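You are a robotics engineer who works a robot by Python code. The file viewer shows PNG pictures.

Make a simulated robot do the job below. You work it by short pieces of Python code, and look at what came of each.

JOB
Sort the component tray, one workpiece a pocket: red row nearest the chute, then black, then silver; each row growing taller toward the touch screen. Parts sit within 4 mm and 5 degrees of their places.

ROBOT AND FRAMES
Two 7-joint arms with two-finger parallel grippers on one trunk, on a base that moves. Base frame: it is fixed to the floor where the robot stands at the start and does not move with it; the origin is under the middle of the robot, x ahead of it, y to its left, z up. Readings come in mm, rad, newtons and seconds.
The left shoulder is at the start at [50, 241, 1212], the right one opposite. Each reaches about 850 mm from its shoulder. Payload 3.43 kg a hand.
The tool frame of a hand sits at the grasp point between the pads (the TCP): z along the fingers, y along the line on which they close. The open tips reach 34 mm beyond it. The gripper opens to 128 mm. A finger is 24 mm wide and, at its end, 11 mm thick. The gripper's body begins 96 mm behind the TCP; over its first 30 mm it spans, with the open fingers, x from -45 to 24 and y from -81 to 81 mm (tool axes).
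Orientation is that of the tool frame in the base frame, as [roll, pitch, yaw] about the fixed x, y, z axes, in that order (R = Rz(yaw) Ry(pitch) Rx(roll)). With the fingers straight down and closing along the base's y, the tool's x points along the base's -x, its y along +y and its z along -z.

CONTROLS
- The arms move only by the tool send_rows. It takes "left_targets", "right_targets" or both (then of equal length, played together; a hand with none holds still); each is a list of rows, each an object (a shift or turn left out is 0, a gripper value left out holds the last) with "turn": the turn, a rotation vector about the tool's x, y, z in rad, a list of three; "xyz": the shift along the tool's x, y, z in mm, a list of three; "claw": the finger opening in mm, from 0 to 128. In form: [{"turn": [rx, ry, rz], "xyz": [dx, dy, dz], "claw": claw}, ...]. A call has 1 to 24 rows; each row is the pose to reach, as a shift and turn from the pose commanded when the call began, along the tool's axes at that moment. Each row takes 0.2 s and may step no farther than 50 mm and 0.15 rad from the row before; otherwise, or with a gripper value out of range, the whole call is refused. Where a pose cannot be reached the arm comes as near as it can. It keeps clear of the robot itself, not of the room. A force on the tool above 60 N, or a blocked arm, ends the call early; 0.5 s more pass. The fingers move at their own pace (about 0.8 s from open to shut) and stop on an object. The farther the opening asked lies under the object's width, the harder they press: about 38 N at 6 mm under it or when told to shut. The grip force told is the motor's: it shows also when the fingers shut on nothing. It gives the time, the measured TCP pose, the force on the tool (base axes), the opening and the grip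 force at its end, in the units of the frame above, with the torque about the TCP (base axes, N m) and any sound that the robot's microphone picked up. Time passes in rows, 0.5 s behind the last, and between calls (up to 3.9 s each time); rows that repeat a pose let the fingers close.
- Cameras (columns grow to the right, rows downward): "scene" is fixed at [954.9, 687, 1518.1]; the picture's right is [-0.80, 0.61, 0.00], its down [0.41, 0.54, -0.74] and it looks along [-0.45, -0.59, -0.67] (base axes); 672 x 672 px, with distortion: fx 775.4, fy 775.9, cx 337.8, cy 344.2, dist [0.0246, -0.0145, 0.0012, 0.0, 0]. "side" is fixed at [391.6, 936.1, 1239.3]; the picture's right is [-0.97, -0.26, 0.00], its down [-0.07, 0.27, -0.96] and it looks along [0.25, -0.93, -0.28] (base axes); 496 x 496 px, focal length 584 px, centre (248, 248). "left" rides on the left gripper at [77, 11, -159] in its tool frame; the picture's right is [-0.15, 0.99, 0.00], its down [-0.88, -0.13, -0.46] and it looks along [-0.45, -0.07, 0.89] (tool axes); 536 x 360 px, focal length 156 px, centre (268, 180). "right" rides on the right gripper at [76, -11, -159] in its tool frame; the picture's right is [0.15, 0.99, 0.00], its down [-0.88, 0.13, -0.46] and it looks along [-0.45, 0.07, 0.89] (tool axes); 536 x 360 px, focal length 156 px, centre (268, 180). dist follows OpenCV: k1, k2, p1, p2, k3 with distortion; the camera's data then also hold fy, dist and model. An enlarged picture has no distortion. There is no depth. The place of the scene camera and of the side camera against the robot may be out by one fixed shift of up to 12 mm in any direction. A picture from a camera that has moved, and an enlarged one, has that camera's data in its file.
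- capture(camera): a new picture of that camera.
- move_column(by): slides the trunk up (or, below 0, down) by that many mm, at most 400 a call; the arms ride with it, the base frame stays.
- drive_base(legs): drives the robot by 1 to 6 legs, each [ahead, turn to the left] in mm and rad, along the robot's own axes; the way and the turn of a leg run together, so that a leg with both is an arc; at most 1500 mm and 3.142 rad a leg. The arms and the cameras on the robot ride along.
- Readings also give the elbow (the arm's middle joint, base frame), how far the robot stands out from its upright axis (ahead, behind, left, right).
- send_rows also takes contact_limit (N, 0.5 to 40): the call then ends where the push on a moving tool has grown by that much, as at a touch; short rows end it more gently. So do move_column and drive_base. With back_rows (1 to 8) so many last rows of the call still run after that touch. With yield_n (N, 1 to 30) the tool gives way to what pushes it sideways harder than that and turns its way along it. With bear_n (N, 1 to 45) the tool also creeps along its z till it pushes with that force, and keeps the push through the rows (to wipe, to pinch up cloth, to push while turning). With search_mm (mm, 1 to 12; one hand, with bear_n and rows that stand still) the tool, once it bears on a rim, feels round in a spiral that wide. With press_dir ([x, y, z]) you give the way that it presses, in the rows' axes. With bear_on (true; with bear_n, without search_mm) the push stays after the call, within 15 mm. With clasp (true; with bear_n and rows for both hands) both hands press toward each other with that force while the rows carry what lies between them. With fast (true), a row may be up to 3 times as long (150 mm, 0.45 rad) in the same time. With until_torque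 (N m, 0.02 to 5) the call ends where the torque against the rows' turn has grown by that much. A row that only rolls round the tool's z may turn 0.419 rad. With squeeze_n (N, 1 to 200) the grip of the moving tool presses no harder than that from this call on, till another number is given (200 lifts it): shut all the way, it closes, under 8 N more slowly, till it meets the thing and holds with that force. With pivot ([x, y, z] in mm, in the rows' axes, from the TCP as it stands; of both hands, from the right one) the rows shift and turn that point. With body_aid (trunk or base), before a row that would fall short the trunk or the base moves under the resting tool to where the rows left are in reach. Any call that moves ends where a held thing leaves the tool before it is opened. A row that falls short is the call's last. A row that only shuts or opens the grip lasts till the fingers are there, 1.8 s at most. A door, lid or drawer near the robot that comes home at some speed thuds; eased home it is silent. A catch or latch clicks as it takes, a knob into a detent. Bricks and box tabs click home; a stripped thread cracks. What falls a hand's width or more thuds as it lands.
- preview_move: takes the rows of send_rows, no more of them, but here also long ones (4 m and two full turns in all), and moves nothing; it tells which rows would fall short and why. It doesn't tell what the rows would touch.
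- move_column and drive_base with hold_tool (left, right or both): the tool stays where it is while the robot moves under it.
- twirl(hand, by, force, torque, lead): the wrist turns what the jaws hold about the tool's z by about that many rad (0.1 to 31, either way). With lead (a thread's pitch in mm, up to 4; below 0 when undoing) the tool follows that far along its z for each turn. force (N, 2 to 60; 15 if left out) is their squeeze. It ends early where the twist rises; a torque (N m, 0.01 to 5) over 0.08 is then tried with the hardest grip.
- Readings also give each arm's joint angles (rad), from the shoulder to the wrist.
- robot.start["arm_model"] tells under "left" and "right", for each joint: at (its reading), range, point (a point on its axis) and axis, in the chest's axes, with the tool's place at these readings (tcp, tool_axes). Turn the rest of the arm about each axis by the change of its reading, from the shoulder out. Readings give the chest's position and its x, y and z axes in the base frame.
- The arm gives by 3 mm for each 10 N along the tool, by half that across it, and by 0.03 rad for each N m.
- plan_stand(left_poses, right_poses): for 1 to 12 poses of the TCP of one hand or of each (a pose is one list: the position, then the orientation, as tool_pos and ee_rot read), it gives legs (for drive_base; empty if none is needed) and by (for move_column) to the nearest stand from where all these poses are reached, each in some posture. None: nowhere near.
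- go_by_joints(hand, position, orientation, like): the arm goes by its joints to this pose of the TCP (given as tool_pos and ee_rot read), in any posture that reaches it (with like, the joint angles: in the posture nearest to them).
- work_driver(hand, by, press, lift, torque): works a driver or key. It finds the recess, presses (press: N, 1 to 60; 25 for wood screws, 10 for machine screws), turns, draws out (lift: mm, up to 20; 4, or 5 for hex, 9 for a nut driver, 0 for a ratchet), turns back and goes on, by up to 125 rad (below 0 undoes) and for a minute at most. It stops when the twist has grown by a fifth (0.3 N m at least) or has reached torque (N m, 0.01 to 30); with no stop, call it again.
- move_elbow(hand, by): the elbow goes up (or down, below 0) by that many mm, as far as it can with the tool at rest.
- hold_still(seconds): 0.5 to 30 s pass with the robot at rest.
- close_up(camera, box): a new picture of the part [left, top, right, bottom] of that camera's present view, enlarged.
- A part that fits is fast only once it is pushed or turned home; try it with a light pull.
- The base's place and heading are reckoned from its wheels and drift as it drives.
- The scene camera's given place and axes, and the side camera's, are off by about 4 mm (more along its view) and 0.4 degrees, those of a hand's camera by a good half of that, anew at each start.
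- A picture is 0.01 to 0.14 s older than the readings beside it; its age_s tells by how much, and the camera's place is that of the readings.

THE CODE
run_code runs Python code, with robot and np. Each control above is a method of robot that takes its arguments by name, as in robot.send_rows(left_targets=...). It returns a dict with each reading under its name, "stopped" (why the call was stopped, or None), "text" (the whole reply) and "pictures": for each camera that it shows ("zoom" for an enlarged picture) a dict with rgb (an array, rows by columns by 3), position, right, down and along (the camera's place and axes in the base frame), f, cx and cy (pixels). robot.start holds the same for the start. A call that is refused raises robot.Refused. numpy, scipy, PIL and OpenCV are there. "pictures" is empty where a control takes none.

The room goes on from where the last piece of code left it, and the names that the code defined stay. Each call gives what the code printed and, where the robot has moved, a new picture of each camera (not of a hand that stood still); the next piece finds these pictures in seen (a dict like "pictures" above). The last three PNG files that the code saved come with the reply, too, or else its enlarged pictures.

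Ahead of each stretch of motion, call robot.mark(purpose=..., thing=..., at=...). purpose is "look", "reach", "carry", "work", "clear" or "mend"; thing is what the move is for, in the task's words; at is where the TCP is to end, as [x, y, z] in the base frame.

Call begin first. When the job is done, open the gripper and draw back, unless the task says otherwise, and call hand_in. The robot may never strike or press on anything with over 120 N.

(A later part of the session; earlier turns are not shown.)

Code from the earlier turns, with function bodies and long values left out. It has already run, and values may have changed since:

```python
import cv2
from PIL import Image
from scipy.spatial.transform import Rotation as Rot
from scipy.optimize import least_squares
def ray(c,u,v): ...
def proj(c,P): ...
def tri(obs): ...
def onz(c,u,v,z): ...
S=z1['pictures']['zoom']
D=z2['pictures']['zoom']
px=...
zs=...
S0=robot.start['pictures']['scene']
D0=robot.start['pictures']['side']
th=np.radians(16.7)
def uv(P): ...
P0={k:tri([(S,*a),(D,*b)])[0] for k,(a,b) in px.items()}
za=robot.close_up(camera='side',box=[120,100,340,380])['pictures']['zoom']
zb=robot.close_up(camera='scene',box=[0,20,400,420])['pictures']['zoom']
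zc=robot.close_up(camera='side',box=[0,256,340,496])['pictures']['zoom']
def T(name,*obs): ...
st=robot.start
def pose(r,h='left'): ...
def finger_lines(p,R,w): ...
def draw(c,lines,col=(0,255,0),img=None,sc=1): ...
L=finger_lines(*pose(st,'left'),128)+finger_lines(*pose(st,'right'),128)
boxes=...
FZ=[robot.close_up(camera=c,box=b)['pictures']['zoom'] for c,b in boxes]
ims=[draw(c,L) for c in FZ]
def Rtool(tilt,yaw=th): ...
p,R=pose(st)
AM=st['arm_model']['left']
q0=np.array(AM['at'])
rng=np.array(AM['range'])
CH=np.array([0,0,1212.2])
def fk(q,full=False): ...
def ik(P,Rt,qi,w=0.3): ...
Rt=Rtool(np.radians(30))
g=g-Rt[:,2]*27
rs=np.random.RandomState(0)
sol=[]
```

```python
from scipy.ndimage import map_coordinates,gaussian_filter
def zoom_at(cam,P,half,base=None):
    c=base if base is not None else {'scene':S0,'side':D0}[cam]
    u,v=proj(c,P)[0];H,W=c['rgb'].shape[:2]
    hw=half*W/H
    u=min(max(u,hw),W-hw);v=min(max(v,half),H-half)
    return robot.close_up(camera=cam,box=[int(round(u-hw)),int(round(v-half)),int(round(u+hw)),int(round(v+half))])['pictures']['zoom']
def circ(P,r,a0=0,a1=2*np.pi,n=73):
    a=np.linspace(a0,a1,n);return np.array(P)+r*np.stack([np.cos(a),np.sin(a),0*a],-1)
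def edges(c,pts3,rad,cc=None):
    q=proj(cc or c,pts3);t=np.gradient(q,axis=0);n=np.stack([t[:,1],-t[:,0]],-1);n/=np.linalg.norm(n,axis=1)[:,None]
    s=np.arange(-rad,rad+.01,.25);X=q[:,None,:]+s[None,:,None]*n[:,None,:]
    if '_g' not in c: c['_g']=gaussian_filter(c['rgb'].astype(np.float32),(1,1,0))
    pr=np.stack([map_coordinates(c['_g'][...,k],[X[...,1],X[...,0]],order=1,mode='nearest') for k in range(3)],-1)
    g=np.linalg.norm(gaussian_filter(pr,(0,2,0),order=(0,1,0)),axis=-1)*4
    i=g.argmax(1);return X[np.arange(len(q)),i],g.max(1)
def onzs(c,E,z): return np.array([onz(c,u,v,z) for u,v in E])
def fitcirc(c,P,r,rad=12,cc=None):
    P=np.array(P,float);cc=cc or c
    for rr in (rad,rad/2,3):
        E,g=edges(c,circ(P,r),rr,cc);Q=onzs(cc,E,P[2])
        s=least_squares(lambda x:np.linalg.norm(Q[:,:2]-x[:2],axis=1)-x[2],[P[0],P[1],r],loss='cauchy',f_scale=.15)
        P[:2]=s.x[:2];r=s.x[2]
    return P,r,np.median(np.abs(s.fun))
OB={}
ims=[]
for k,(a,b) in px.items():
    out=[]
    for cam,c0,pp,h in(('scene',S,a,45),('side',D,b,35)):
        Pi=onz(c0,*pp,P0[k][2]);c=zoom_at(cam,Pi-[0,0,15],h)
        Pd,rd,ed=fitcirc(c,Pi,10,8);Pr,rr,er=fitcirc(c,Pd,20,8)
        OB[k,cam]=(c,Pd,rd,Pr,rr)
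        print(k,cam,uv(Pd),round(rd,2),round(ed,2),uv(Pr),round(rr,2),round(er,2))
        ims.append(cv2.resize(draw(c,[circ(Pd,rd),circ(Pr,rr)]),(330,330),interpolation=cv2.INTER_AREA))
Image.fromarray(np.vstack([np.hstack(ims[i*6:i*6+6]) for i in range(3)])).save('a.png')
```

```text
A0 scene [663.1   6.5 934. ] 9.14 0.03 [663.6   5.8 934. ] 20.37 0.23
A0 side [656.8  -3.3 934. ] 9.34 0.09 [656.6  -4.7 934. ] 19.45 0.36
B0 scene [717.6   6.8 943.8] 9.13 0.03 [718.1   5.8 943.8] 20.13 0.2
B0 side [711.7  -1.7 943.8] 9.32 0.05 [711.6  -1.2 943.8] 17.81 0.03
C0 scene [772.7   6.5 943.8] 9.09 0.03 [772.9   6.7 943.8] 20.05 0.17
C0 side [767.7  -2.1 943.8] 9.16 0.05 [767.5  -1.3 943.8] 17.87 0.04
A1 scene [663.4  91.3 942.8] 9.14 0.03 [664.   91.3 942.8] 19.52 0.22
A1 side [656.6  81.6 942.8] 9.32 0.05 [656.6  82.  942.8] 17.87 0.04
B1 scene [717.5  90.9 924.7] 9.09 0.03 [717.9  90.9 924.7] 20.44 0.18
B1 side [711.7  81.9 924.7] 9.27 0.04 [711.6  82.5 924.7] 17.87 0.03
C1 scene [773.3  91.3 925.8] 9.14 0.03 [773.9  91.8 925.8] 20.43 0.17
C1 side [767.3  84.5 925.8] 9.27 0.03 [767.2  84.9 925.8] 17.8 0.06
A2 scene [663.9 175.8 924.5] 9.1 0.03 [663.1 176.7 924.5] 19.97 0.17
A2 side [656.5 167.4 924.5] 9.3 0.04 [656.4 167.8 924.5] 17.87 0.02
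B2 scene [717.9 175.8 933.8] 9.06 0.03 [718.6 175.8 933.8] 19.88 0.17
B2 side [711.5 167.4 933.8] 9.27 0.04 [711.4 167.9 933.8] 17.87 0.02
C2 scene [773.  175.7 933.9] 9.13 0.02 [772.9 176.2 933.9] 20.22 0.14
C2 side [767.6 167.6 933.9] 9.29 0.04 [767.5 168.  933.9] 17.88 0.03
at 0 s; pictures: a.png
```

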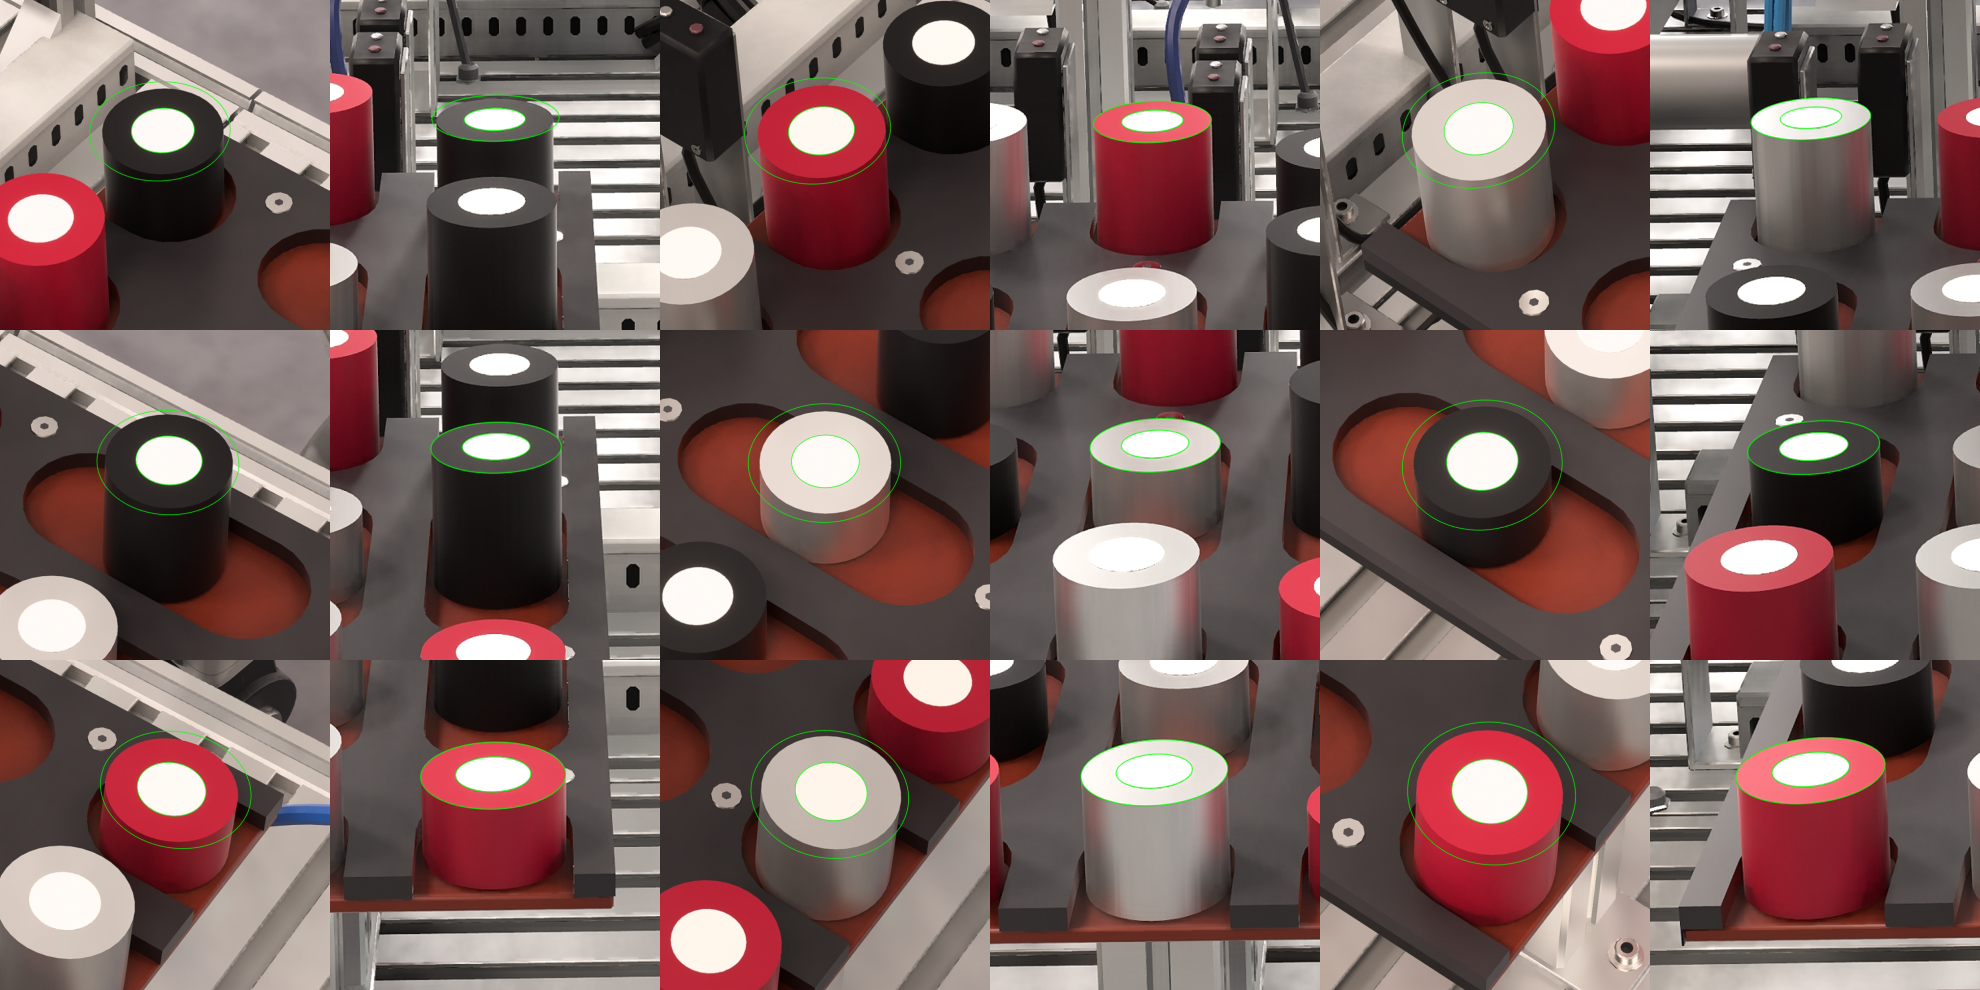

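```python
HT={'A0':1,'B0':2,'C0':2,'A1':2,'B1':0,'C1':0,'A2':0,'B2':1,'C2':1}
def camname(c): return 'scene' if abs(c['position'][2]-1518.1)<1 else 'side'
def corr(c,x):
    i=0 if camname(c)=='scene' else 6
    Rr=Rot.from_rotvec(x[i:i+3]/1000).as_matrix()
    d={k:v for k,v in c.items()}
    d['position']=np.array(c['position'])+x[i+3:i+6]+x[12:15]
    for k in('right','down','along'): d[k]=Rr@np.array(c[k])
    return d
def pocket(k,x,h=0):
    a=x[18]/1000;u=np.array([np.cos(a),np.sin(a),0]);v=np.array([-np.sin(a),np.cos(a),0])
    return x[15:18]+u*55*('ABC'.index(k[0])-1)+v*85*(int(k[1])-1)+[0,0,x[19]*h]
FO=[]
def addf(c,r,h,pt,pix,sig=.4):
    p,R=pose(r,h);FO.append((c,p+R@np.array(pt,float),np.array(pix,float),sig))
addf(FZ[0],st,'right',(-12,-64,34),(266,488),.7);addf(FZ[0],st,'right',(12,-64,34),(429,435),.7);addf(FZ[1],st,'right',(-12,64,34),(214,490),.7)
addf(FZ[2],st,'left',(-12,-64,34),(259,528));addf(FZ[2],st,'left',(12,-64,34),(425,456));addf(FZ[3],st,'left',(-12,64,34),(272,481))
addf(FZ[5],st,'left',(-12,-64,34),(122,165));addf(FZ[4],st,'right',(-12,73,34),(135,334),.8);addf(FZ[4],st,'right',(12,73,34),(284,340),.8)
addf(FZ[5],st,'left',(-12,73,34),(194,407),.7);addf(FZ[5],st,'left',(12,73,34),(419,420),.7)
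def res(x):
    r=[x[0:3]/5,x[3:6]/3.5,x[6:9]/5,x[9:12]/3.5,x[12:15]/6]
    for (k,cam),(c,Pd,*_) in OB.items():
        r.append((proj(corr(c,x),pocket(k,x,HT[k]))[0]-proj(c,Pd)[0])/c['f']*750/.2)
    for c,P,pix,sig in FO:
        r.append((proj(corr(c,x),P)[0]-pix)/c['f']*np.linalg.norm(P-c['position'])/sig)
    return np.concatenate(r)
x0=np.r_[np.zeros(15),P0['B1'],th*1000,9]
s=least_squares(res,x0);X=s.x
np.set_printoptions(suppress=True,linewidth=150)
print(np.round(X,2));print(np.round(np.sqrt(np.diag(np.linalg.inv(s.jac.T@s.jac))),2));print(np.round(s.fun,1))
```

```text
[  6.23   5.21   0.34  -1.83  -2.09   3.4   -1.37   2.04  -1.19   1.17   3.89  -3.75  -1.92   5.29  -1.05 653.44 298.5  923.6  291.79   9.08]
[1.34 1.82 1.61 2.43 2.41 2.42 1.13 1.37 1.55 2.39 2.39 2.39 2.5  2.4  2.4  0.51 0.62 0.49 1.55 0.08]
[ 1.2  1.   0.1 -0.5 -0.6  1.  -0.3  0.4 -0.2  0.3  1.1 -1.1 -0.3  0.9 -0.2 -0.2 -1.2  1.3 -0.  -1.6  0.9 -1.  -0.2  0.3  0.2  1.2  0.   0.1 -0.9
  1.2 -0.1 -0.9  1.1 -1.6  0.2  0.8 -0.4  0.7 -0.4  0.7 -1.1  0.9  0.3 -0.6  1.4 -2.1  0.5  0.9 -0.2  0.2 -0.2  0.7  0.7  1.   0.2 -0.3 -0.7  1.3
  1.6  2.   0.5 -3.2 -2.4  0.1  0.9 -0.8 -1.  -2.3 -0.7  0.7 -0.4  0.2 -0.2]
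at 0 s; pictures: none, as the robot has not moved
```

```python
th=X[18]/1000;U=np.array([np.cos(th),np.sin(th),0]);V=np.array([-np.sin(th),np.cos(th),0]);Z=np.array([0,0,1.])
# floor height from bottom arcs
for k in('A1','B1','C1','A2','B2','C2'):
    for cam in('scene','side'):
        c=OB[k,cam][0];cc=corr(c,X);P=pocket(k,X);best=[]
        if '_g' not in c: edges(c,circ(P,18),3)
        a0=th+np.pi/2
        zs_=np.arange(890,906,.25);vals=[]
        for z in zs_:
            q=proj(cc,circ([P[0],P[1],z],18,a0-.5,a0+.3,30))
            vals.append([map_coordinates(c['_g'][...,j],[q[:,1],q[:,0]],order=1).mean() for j in range(3)])
        g=np.linalg.norm(np.gradient(np.array(vals),axis=0),axis=1);print(k,cam,zs_[g.argmax()],round(g.max(),1))
def slot(P,r,l):
    a=circ(P+V*l,r,th,th+np.pi,30);b=circ(P-V*l,r,th+np.pi,th+2*np.pi,30);return np.vstack([a,b,a[:1]])
Ls=[]
for k in px:
    P=pocket(k,X);P[2]=904
    Ls.append(slot(P,21,28) if k[1]=='1' else circ(P,21))
Image.fromarray(np.hstack([draw(corr(zs[1],X),Ls),draw(corr(zs[2],X),Ls)])).save('a.png')
def W(u,v,z): return U*u+V*v+Z*z
Lb=[circ(W(575,100,z),18) for z in(796,841)]
zt=robot.close_up(camera='side',box=[210,300,340,430])['pictures']['zoom']
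zu=robot.close_up(camera='scene',box=[320,370,520,570])['pictures']['zoom']
zl=robot.close_up(camera='left',box=[205,135,355,235])['pictures']['zoom']
zr=robot.close_up(camera='right',box=[270,150,420,250])['pictures']['zoom']
Image.fromarray(np.hstack([cv2.resize(draw(corr(zt,X),Lb),(672,672)),draw(corr(zu,X),Lb)])).save('b.png')
Image.fromarray(np.hstack([draw(zl,Lb+Ls,sc=1.5),draw(zr,Lb+Ls,sc=1.5)])).save('c.png')
```

```text
A1 scene 902.25 6.8
A1 side 894.5 40.9
B1 scene 902.75 16.2
B1 side 890.0 9.4
C1 scene 902.5 8.7
C1 side 903.25 22.2
A2 scene 891.25 12.2
A2 side 890.5 66.6
B2 scene 903.0 15.5
B2 side 902.25 61.2
C2 scene 891.75 16.2
C2 side 896.5 60.9
at 0 s; pictures: a.png, b.png, c.png
```

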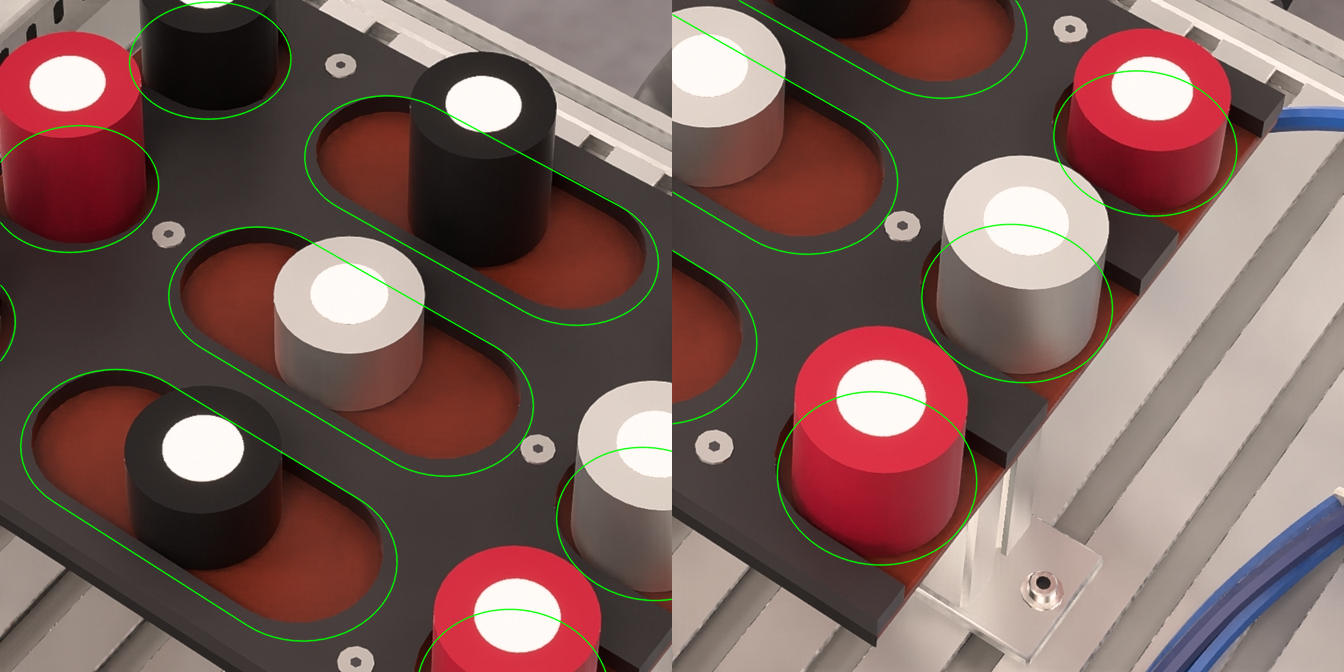

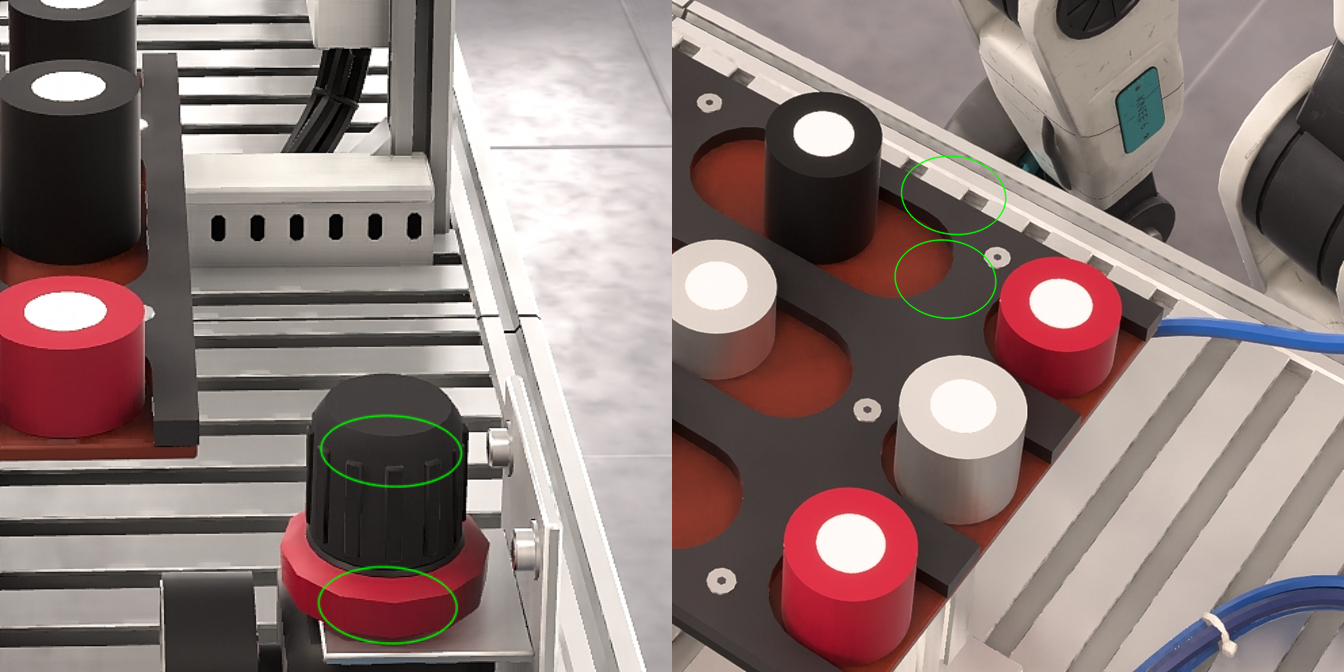

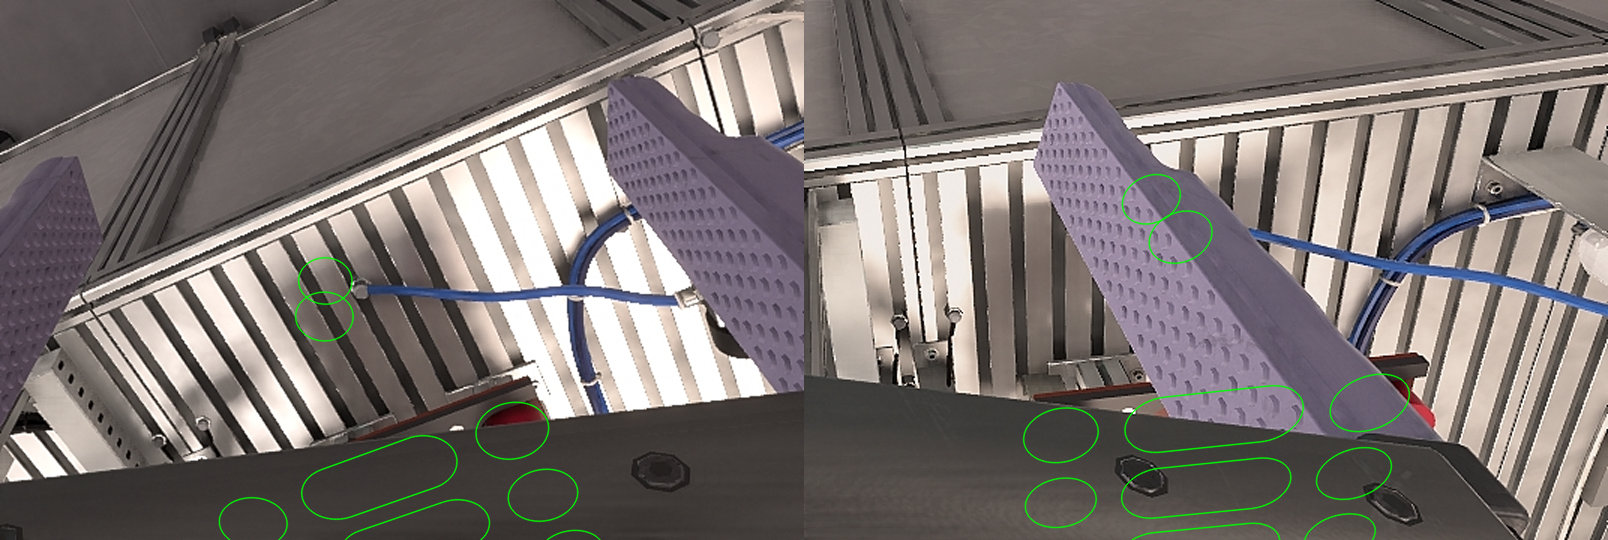

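```python
PB=pocket('B1',X)
def tl(P): d=np.array(P)-PB;return np.round([d@U,d@V,P[2]],2)
h1=zoom_at('scene',pocket('C1',X)-Z*18,48);h2=zoom_at('side',pocket('B2',X)-Z*14,28);h3=zoom_at('scene',pocket('B2',X)-Z*14+U*20,48);h4=zoom_at('side',pocket('A2',X)-Z*14,28)
Image.fromarray(np.hstack([h1['rgb'],h3['rgb']])).save('a.png')
Image.fromarray(cv2.resize(np.hstack([h2['rgb'],h4['rgb']]),None,fx=1.5,fy=1.5,interpolation=cv2.INTER_CUBIC)).save('b.png')
```

```text
at 0 s; pictures: a.png, b.png
```

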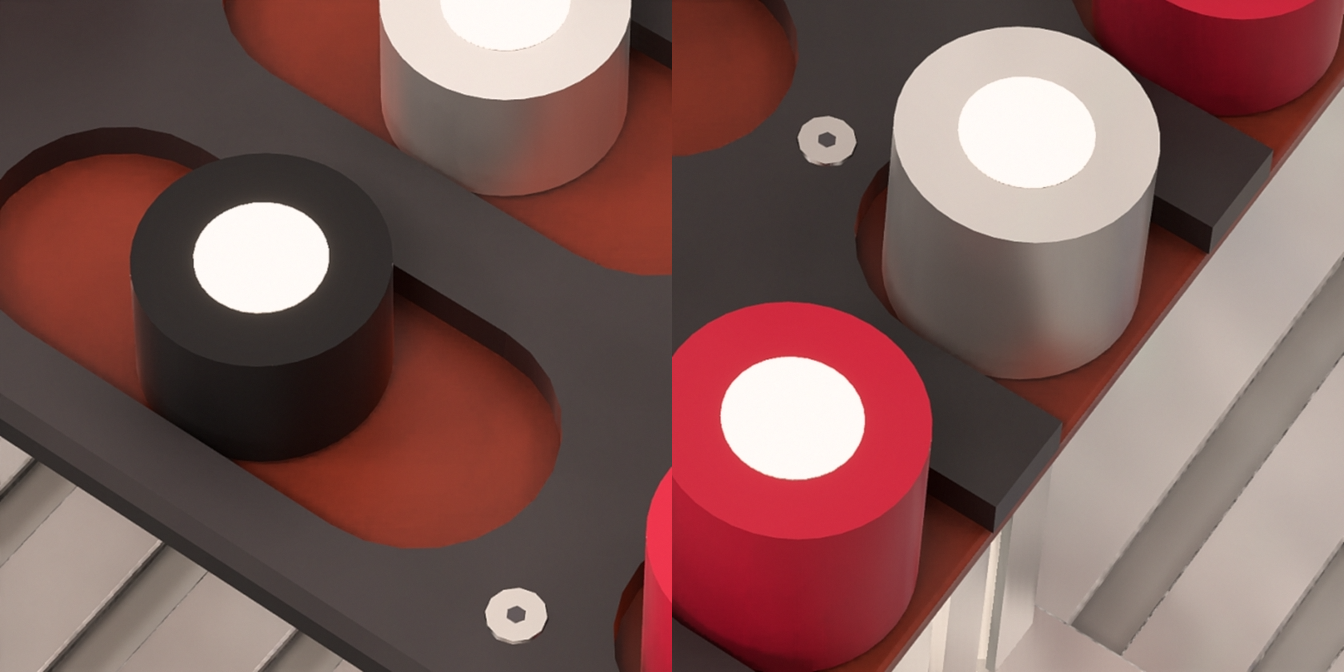

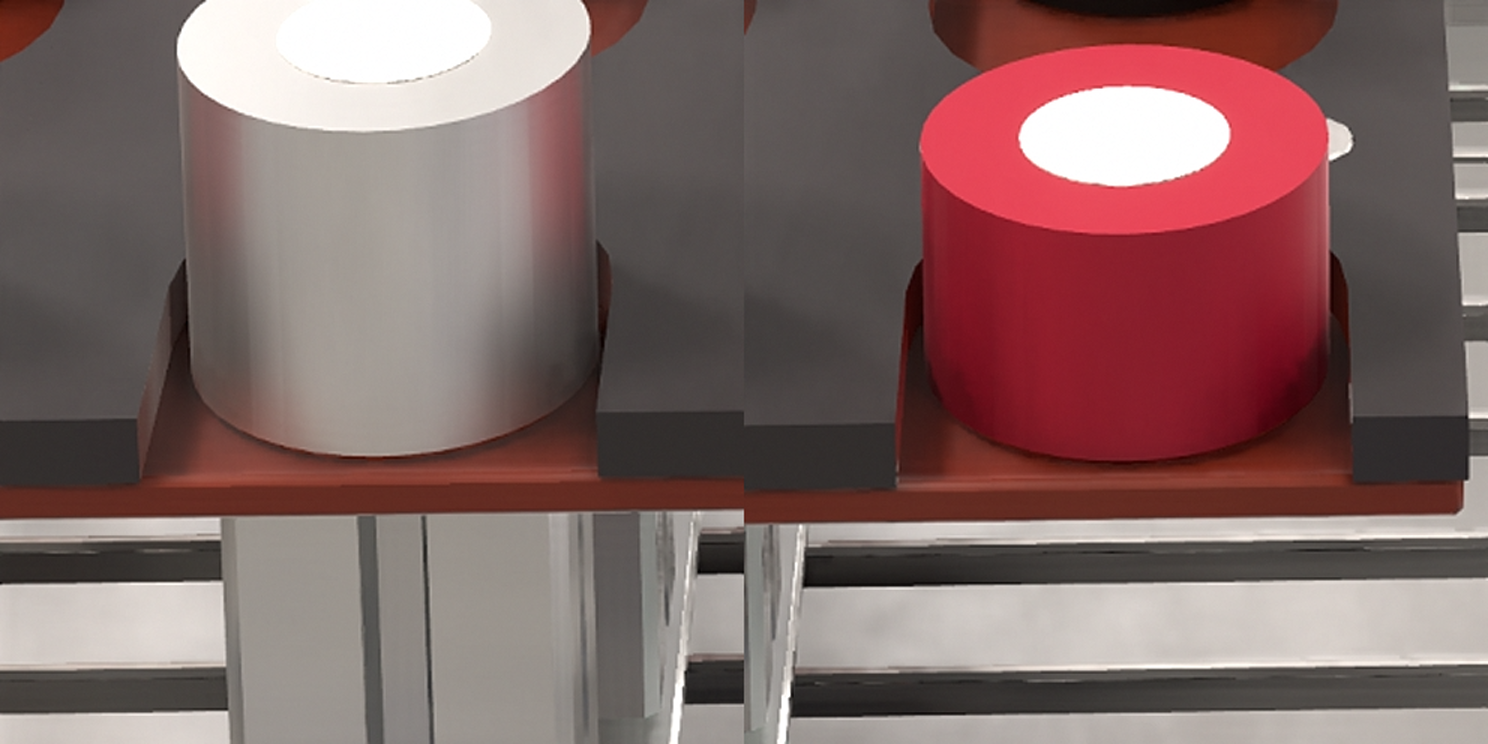

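```python
def TT(name,*obs):
    P,r=tri([((corr(c,X) if c['position'][1]>600 else c),u,v) for c,u,v in obs]);print(name,tl(P),np.round(r,2));return P
TT('B2 +u top',(h3,1061-672,424),(h2,137/1.5,418/1.5))
TT('B2 -u top',(h3,1212-672,228),(h2,597/1.5,411/1.5))
TT('B2 -u bot',(h3,1210-672,253),(h2,599/1.5,477/1.5))
TT('A2 +u top',(h3,1273-672,152),(h4,(895-744)/1.5,423/1.5))
print('A2 -u',tl(onz(corr(h4,X),(1352-744)/1.5,416/1.5,908)))
for k in('A1','B1','C1'):
    c=zoom_at('scene',pocket(k,X)-Z*15,56);cc=corr(c,X);P=pocket(k,X);P[2]=908
    E,g=edges(c,slot(P,19,27),8,cc);Q=onzs(cc,E,908)-P;a=Q@U;b=Q@V
    s=least_squares(lambda x:np.hypot(a-x[0],np.maximum(np.abs(b-x[1])-x[3],0))-x[2],[0,0,19,27],loss='cauchy',f_scale=.2);print(k,np.round(s.x,2),np.median(abs(s.fun)))
Image.fromarray(draw(cc,[slot(P,19,27),circ(P-Z*6,18)])).save('a.png')
TT('foot screw',(S,511,545),(zc,258,442))
TT('foot corner',(zs[2],358,658),(zc,237,449))
TT('foot corner2',(zs[2],430,558),(zc,279,448))
print('hose fitting',tl(onz(zl,360/1.5,289/1.5,810)))
print('table edge',tl(onz(zl,250/1.5,248/1.5,798)),tl(onz(zl,150/1.5,293/1.5,798)),'seam',tl(onz(zl,100/1.5,320/1.5,798)),'bolt',tl(onz(zl,203/1.5,422/1.5,810)),'duct',tl(onz(zl,55/1.5,362/1.5,800)))
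print('table edge scene',tl(onz(corr(zu,X),1300-672,370,798)),tl(onz(corr(zu,X),910-672,166,798)))
TT('post top',(zb,430,138),(za,365,46));TT('sensor a',(S,88,78),(D,301,64));
print('sensor corners',[tl(onz(corr(zs[0],X),*p,934)) for p in[(183,140),(226,107)]])
```

```text
B2 +u top [ 19.55 104.99 906.93] [0.29 0.29]
B2 -u top [-19.25 105.02 907.1 ] [0.23 0.23]
B2 -u bot [-19.39 105.23 901.11] [0.07 0.07]
A2 +u top [-35.38 105.22 907.05] [0.31 0.31]
A2 -u [-74.24 106.27 908.  ]
A1 [ 0.95  0.56 19.2  26.45] 0.04964756186631547
B1 [ 0.79  0.45 19.2  26.5 ] 0.04789056816782278
C1 [ 0.68  0.31 19.21 26.5 ] 0.04328848196736956
foot screw [  0.24 100.43 803.46] [0.28 0.28]
foot corner [ 16.83 107.37 801.87] [0.78 0.78]
foot corner2 [-16.45 106.94 801.55] [1.11 1.11]
hose fitting [-128.13   24.05  810.  ]
table edge [-180.91  -31.23  798.  ] [-179.34 -108.64  798.  ] seam [-175.42 -150.99  798.  ] bolt [ -75.48 -124.04  810.  ] duct [-160.1  -197.53  800.  ]
table edge scene [-173.52  123.8   798.  ] [-172.71  -36.47  798.  ]
post top [-166.81 -221.2  1164.84] [0.15 0.15]
sensor a [ -16.58 -152.33  933.57] [0.56 0.56]
sensor corners [array([  -7.76, -136.91,  934.  ]), array([ -21.19, -136.12,  934.  ])]
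at 0 s; pictures: a.png
```

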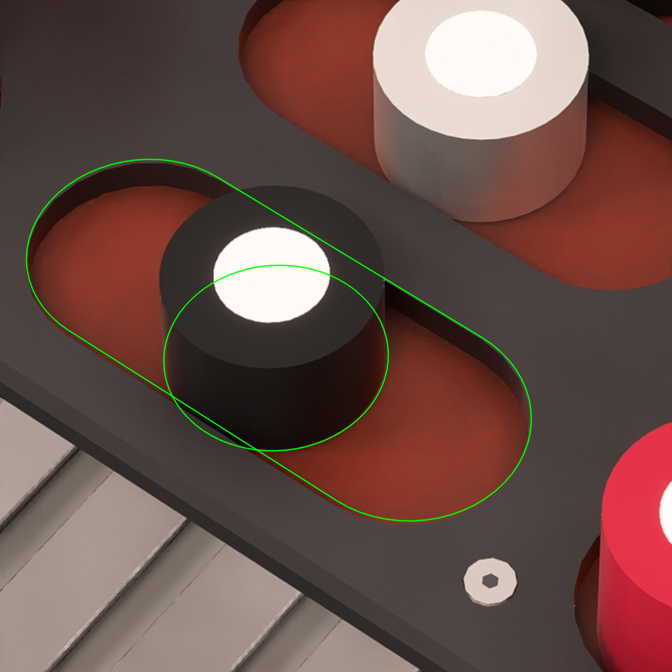

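```python
import heapq,itertools
goal={'A0':'B1','B1':'A0','A1':'B2','B2':'A1','C1':'B0','B0':'C2','C2':'C1','C0':'A2','A2':'C0'}
NAME={'A0':'middle black workpiece','B1':'short silver workpiece','A1':'tall black workpiece','B2':'middle silver workpiece','C1':'short black workpiece','B0':'tall red workpiece','C2':'middle red workpiece','C0':'tall silver workpiece','A2':'short red workpiece'}
loc={k:np.array([55*('ABC'.index(k[0])-1),85*(int(k[1])-1)]) for k in goal};loc['T']=np.array([-128,-50]);loc['S']=np.array([-316,96])
ks=list(goal);pq=[(0,0,tuple(ks),'S',())];seen_=set();dd=lambda a,b:np.linalg.norm(loc[a]-loc[b])
while pq:
    cst,n,stt,h,path=heapq.heappop(pq)
    if (stt,h) in seen_: continue
    seen_.add((stt,h))
    if all(stt[i]==goal[k] for i,k in enumerate(ks)): print(cst,path);break
    free=[l for l in ks+['T'] if l not in stt]
    for i,k in enumerate(ks):
        if stt[i]==goal[k]: continue
        for f in free:
            ex=f!=goal[k]
            if ex and (stt[i]!=k or n>=4): continue
            heapq.heappush(pq,(cst+dd(h,stt[i])+dd(stt[i],f)+(800 if f=='T' else 0)+(60 if ex and HT[k]==0 else 0),n+ex,stt[:i]+(f,)+stt[i+1:],f,path+((k,stt[i],f),)))
PLAN=path
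TILT=np.radians(27);RT=Rtool(TILT,th);GT=np.array([7.3,0,34.])
def TP(u,v,z): return np.array([PB[0],PB[1],0])+U*u+V*v+Z*z
def tcp(G): return G-RT@GT
g=tcp(TP(*loc[PLAN[0][1]],990))
for qi in([1.32,0.8,-1.23,1.71,-2.2,1.53,-2.01],[1.6,0.83,-1.6,1.71,-2.02,1.33,-1.89]):
    q1,e=ik(g,RT,np.array(qi));print(np.round(q1,2),e)
    for t in np.linspace(0,1,9):
        P,R_,pts=fk(q0+(q1-q0)*t,1);print('  ',np.round(P),np.round(tl(P)),np.round(R_[:,2],2),np.round(pts[3]),np.round(pts[5]))
    for k in('C0','C2','A0','A2','T'):
        q,e=ik(tcp(TP(*loc[k],817 if k=='T' else 911)),RT,q1);print(k,np.round(q,2),round(e,2),np.round(tl(fk(q,1)[2][3])))
```

```text
3452.3782956512982 (('A0', 'A0', 'T'), ('B1', 'B1', 'A0'), ('B0', 'B0', 'B1'), ('C1', 'C1', 'B0'), ('C0', 'C0', 'C1'), ('A2', 'A2', 'C0'), ('C0', 'C1', 'A2'), ('C2', 'C2', 'C1'), ('B0', 'B1', 'C2'), ('B2', 'B2', 'B1'), ('A1', 'A1', 'B2'), ('B2', 'B1', 'A1'), ('A0', 'T', 'B1'))
[ 1.4   0.56 -1.24  1.52 -2.17  1.61 -1.99] 0.00020308950890237732
   [ 323.  300. 1127.] [-316.   96. 1127.] [ 0. -0. -1.] [ 103.  504. 1368.] [ 323.  300. 1363.]
   [ 354.  358. 1123.] [-270.  144. 1123.] [ 0.12 -0.07 -0.99] [  71.  532. 1319.] [ 325.  376. 1357.]
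   [ 378.  401. 1099.] [-234.  177. 1099.] [ 0.2  -0.14 -0.97] [  61.  548. 1260.] [ 331.  433. 1328.]
   [ 406.  416. 1060.] [-203.  184. 1060.] [ 0.24 -0.19 -0.95] [  76.  551. 1202.] [ 350.  461. 1285.]
   [ 443.  402. 1020.] [-172.  160. 1020.] [ 0.24 -0.23 -0.94] [ 111.  540. 1154.] [ 386.  455. 1243.]
   [486. 363. 990.] [-142.  110.  990.] [ 0.24 -0.22 -0.95] [ 162.  517. 1125.] [ 430.  415. 1214.]
   [531. 309. 979.] [-114.   45.  979.] [ 0.25 -0.16 -0.96] [ 220.  483. 1118.] [ 473.  346. 1205.]
   [575. 251. 989.] [-88. -23. 989.] [ 0.31 -0.04 -0.95] [ 276.  440. 1134.] [ 503.  260. 1214.]
   [ 617.  199. 1024.] [ -64.  -85. 1024.] [ 0.43  0.13 -0.89] [ 320.  389. 1171.] [ 514.  168. 1234.]
C0 [ 1.36  0.32 -1.28  0.84 -2.21  1.26 -2.32] 0.0 [-289.  111. 1154.]
C2 [ 1.27  0.76 -1.22  1.12 -2.11  1.23 -2.48] 0.0 [-317.  243. 1149.]
A0 [ 1.27  0.56 -1.3   1.5  -2.27  1.47 -1.95] 0.0 [-301.  186. 1136.]
A2 [ 1.2   1.03 -1.26  1.72 -2.15  1.32 -2.15] 0.0 [-362.  317. 1154.]
T [ 1.06  0.71 -1.39  1.77 -2.45  1.39 -1.75] 0.0 [-332.  236. 1094.]
[ 1.63  0.59 -1.59  1.52 -1.96  1.43 -1.89] 0.00020989948404708753
   [ 323.  300. 1127.] [-316.   96. 1127.] [ 0. -0. -1.] [ 103.  504. 1368.] [ 323.  300. 1363.]
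   [ 352.  355. 1121.] [-273.  141. 1121.] [ 0.11 -0.1  -0.99] [  68.  532. 1320.] [ 325.  379. 1354.]
   [ 376.  390. 1094.] [-239.  168. 1094.] [ 0.19 -0.2  -0.96] [  59.  548. 1261.] [ 331.  436. 1321.]
   [ 407.  395. 1055.] [-208.  164. 1055.] [ 0.23 -0.28 -0.93] [  75.  551. 1205.] [ 354.  460. 1275.]
   [ 445.  370. 1016.] [-179.  128. 1016.] [ 0.23 -0.32 -0.92] [ 115.  541. 1162.] [ 392.  446. 1233.]
   [488. 323. 990.] [-152.   71.  990.] [ 0.21 -0.32 -0.92] [ 170.  519. 1141.] [ 438.  398. 1208.]
   [530. 270. 980.] [-127.    8.  980.] [ 0.22 -0.24 -0.95] [ 230.  486. 1147.] [ 478.  326. 1203.]
   [572. 225. 989.] [-99. -47. 989.] [ 0.29 -0.08 -0.95] [ 282.  444. 1177.] [ 504.  244. 1214.]
   [ 617.  199. 1024.] [ -64.  -85. 1024.] [ 0.43  0.13 -0.89] [ 319.  396. 1229.] [ 514.  168. 1234.]
C0 [ 1.48  0.34 -1.6   0.84 -1.95  1.15 -2.25] 0.0 [-285.  113. 1185.]
C2 [ 1.48  0.78 -1.6   1.12 -1.9   1.09 -2.41] 0.0 [-312.  247. 1189.]
A0 [ 1.51  0.58 -1.66  1.5  -2.07  1.3  -1.83] 0.0 [-292.  188. 1193.]
A2 [ 1.51  1.05 -1.67  1.72 -2.04  1.18 -2.06] 0.0 [-356.  318. 1200.]
T [ 1.33  0.71 -1.75  1.77 -2.32  1.24 -1.59] 0.0 [-311.  229. 1150.]
at 0 s; pictures: none, as the robot has not moved
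```

```python
g=TP(-125,-45,1085)
q1,e=ik(g,RT,np.array([1.55,0.65,-1.45,1.6,-2.05,1.5,-1.9]));print(np.round(q1,2),e)
for t in np.linspace(0,1,9):
    P,R_,pts=fk(q0+(q1-q0)*t,1);print('  ',np.round(tl(P)),np.round(tl(P+R_@[0,75,34])),np.round(tl(P+R_@[0,-75,34])))
a=robot.close_up(camera='left',box=[416,170,536,280])
a=robot.close_up(camera='side',box=[0,150,260,410])
```

```text
[ 1.64  0.75 -1.39  1.82 -1.93  1.67 -1.84] 0.00014727153191529537
   [-316.   96. 1127.] [-295.  168. 1093.] [-338.   24. 1093.]
   [-285.  140. 1124.] [-277.  212. 1084.] [-288.   63. 1096.]
   [-262.  166. 1106.] [-264.  233. 1059.] [-251.   86. 1086.]
   [-239.  166. 1079.] [-248.  229. 1027.] [-221.   86. 1066.]
   [-215.  140. 1055.] [-226.  201. 1000.] [-195.   61. 1045.]
   [-191.   96. 1040.] [-200.  157.  985.] [-172.   17. 1031.]
   [-169.   44. 1040.] [-172.  109.  988.] [-153.  -35. 1026.]
   [-148.   -5. 1054.] [-141.   64. 1011.] [-134.  -84. 1033.]
   [-125.  -45. 1085.] [-110.   30. 1055.] [-110. -120. 1055.]
at 0 s; pictures: 066_zoom.png, 067_zoom.png
```

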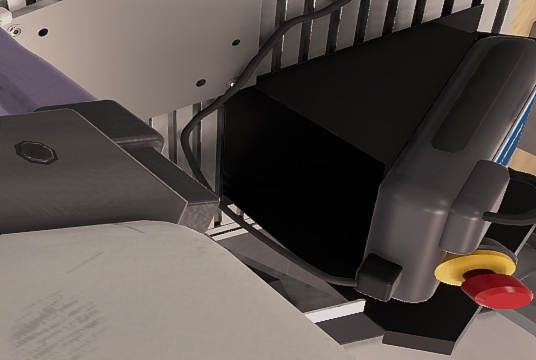

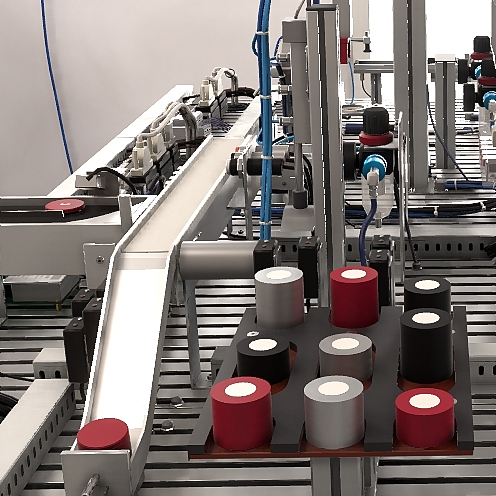

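```python
g=TP(-120,-50,1095)
robot.mark(purpose='reach',thing=NAME['A0'],at=[float(a) for a in tcp(TP(*loc['A0'],914))])
r=robot.go_by_joints(hand='left',position=[float(a) for a in g],orientation=[float(a) for a in Rot.from_matrix(RT).as_euler('xyz')],like=[float(a) for a in q1])
print(r['text'])
p,R=pose(r);print(tl(p),Rot.from_matrix(R@RT.T).as_rotvec())
for k in('A0','C0','C2','A2','T'):
    G=TP(*loc[k],812 if k=='T' else 911)
    print(k,robot.preview_move(left_targets=[{'xyz':list(R.T@(tcp(G+Z*dz)-p))} for dz in(55,0)])['text'][:200])
```

```text
clock: 4.0
left_tool_pos: [553.3, 216.4, 1095.0]
left_ee_rot: [3.14, 0.474, -2.85]
left_contact_force: [-0.3, 0.5, 0.1]
left_torque: [-0.04, 0.0, -0.03]
left_width: 128.1
left_gripper_force: 0.1
left_joint angles: [1.642, 0.726, -1.368, 1.784, -1.93, 1.688, -1.857]
left_elbow: [293.4, 435.9, 1233.5]
right_tool_pos: [373.4, 8.2, 1100.2]
right_ee_rot: [3.14, -0.001, 3.141]
right_contact_force: [-0.1, 0.5, -0.1]
right_torque: [0.01, 0.01, 0.01]
right_width: 127.8
right_gripper_force: 0.1
right_joint angles: [1.653, 0.18, -1.265, 1.731, -1.435, 1.871, -1.557]
right_elbow: [360.4, -279.8, 1242.7]
trunk travel left (down, up): [-383.0, 18.0]
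robot x, y, heading: [-1.5, 0.5, -0.002]
stands out: [599.0, 280.0, 498.0, 333.0]
chest position: [-0.9, -0.1, 1212.8]
chest axes: [[1.0, 0.0, 0.0], [0.0, 1.0, 0.0001], [0.0, -0.0001, 1.0]]
[-119.52  -49.82 1095.  ] [ 0.00215218 -0.00223668  0.00053009]
A0 every row is in reach
C0 every row is in reach
C2 every row is in reach
A2 every row is in reach
T every row is in reach
at 4 s; pictures: scene, left, side
```

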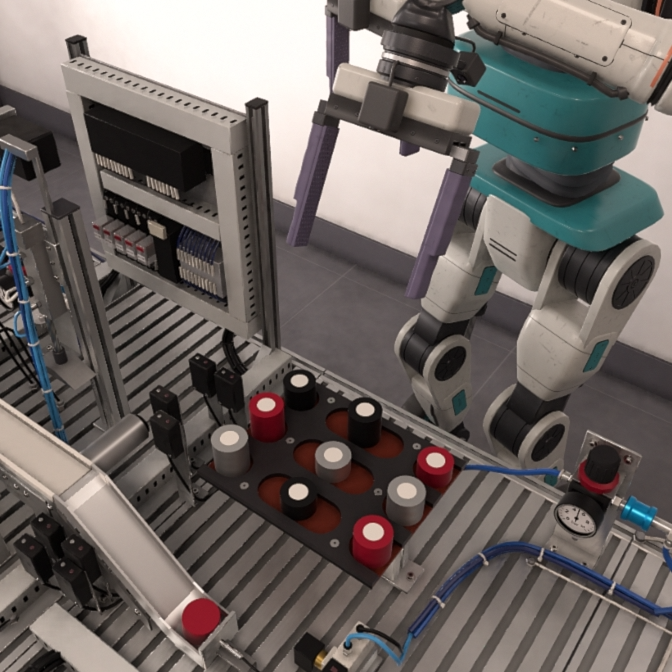

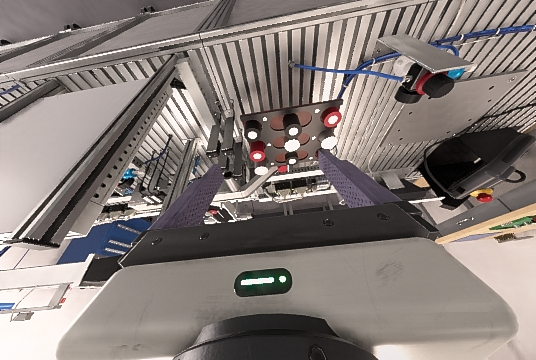

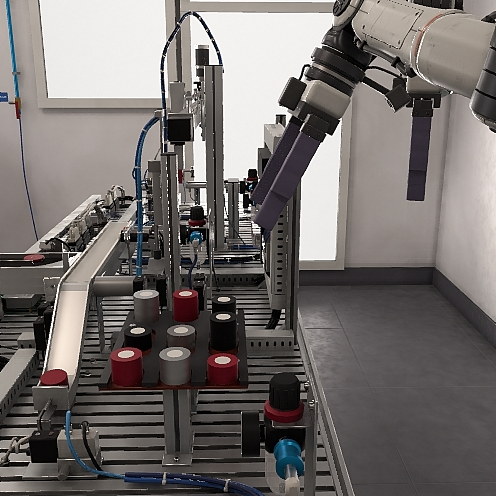

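```python
def fingercheck(r,fn='a.png',half=28):
    p,R=pose(r);w=r['left_width'];L=finger_lines(p,R,w);cs=[];ims=[]
    for cam in('scene','side'):
        for s_ in(-1,1):
            c=zoom_at(cam,p+R@[0,s_*w/2,24],half,corr({'scene':S0,'side':D0}[cam],X));cs.append(c)
            im=np.zeros((672,672,3),np.uint8);d=draw(corr(c,X),L);im[:d.shape[0],:d.shape[1]]=d;ims.append(im)
    Image.fromarray(np.vstack([np.hstack(ims[:2]),np.hstack(ims[2:])[:496]])).save(fn);return cs
r1=r;cs1=fingercheck(r)
hl=robot.close_up(camera='left',box=[170,30,370,170])['pictures']['zoom']
Ls=[circ(pocket(k,X,HT[k]),9.1) for k in ks]+[circ(TP(-128,-45,799),18)]
Image.fromarray(draw(hl,Ls,sc=2.4)).save('b.png');print(hl['rgb'].shape)
```

```text
(360, 536, 3)
at 4 s; pictures: a.png, b.png
```

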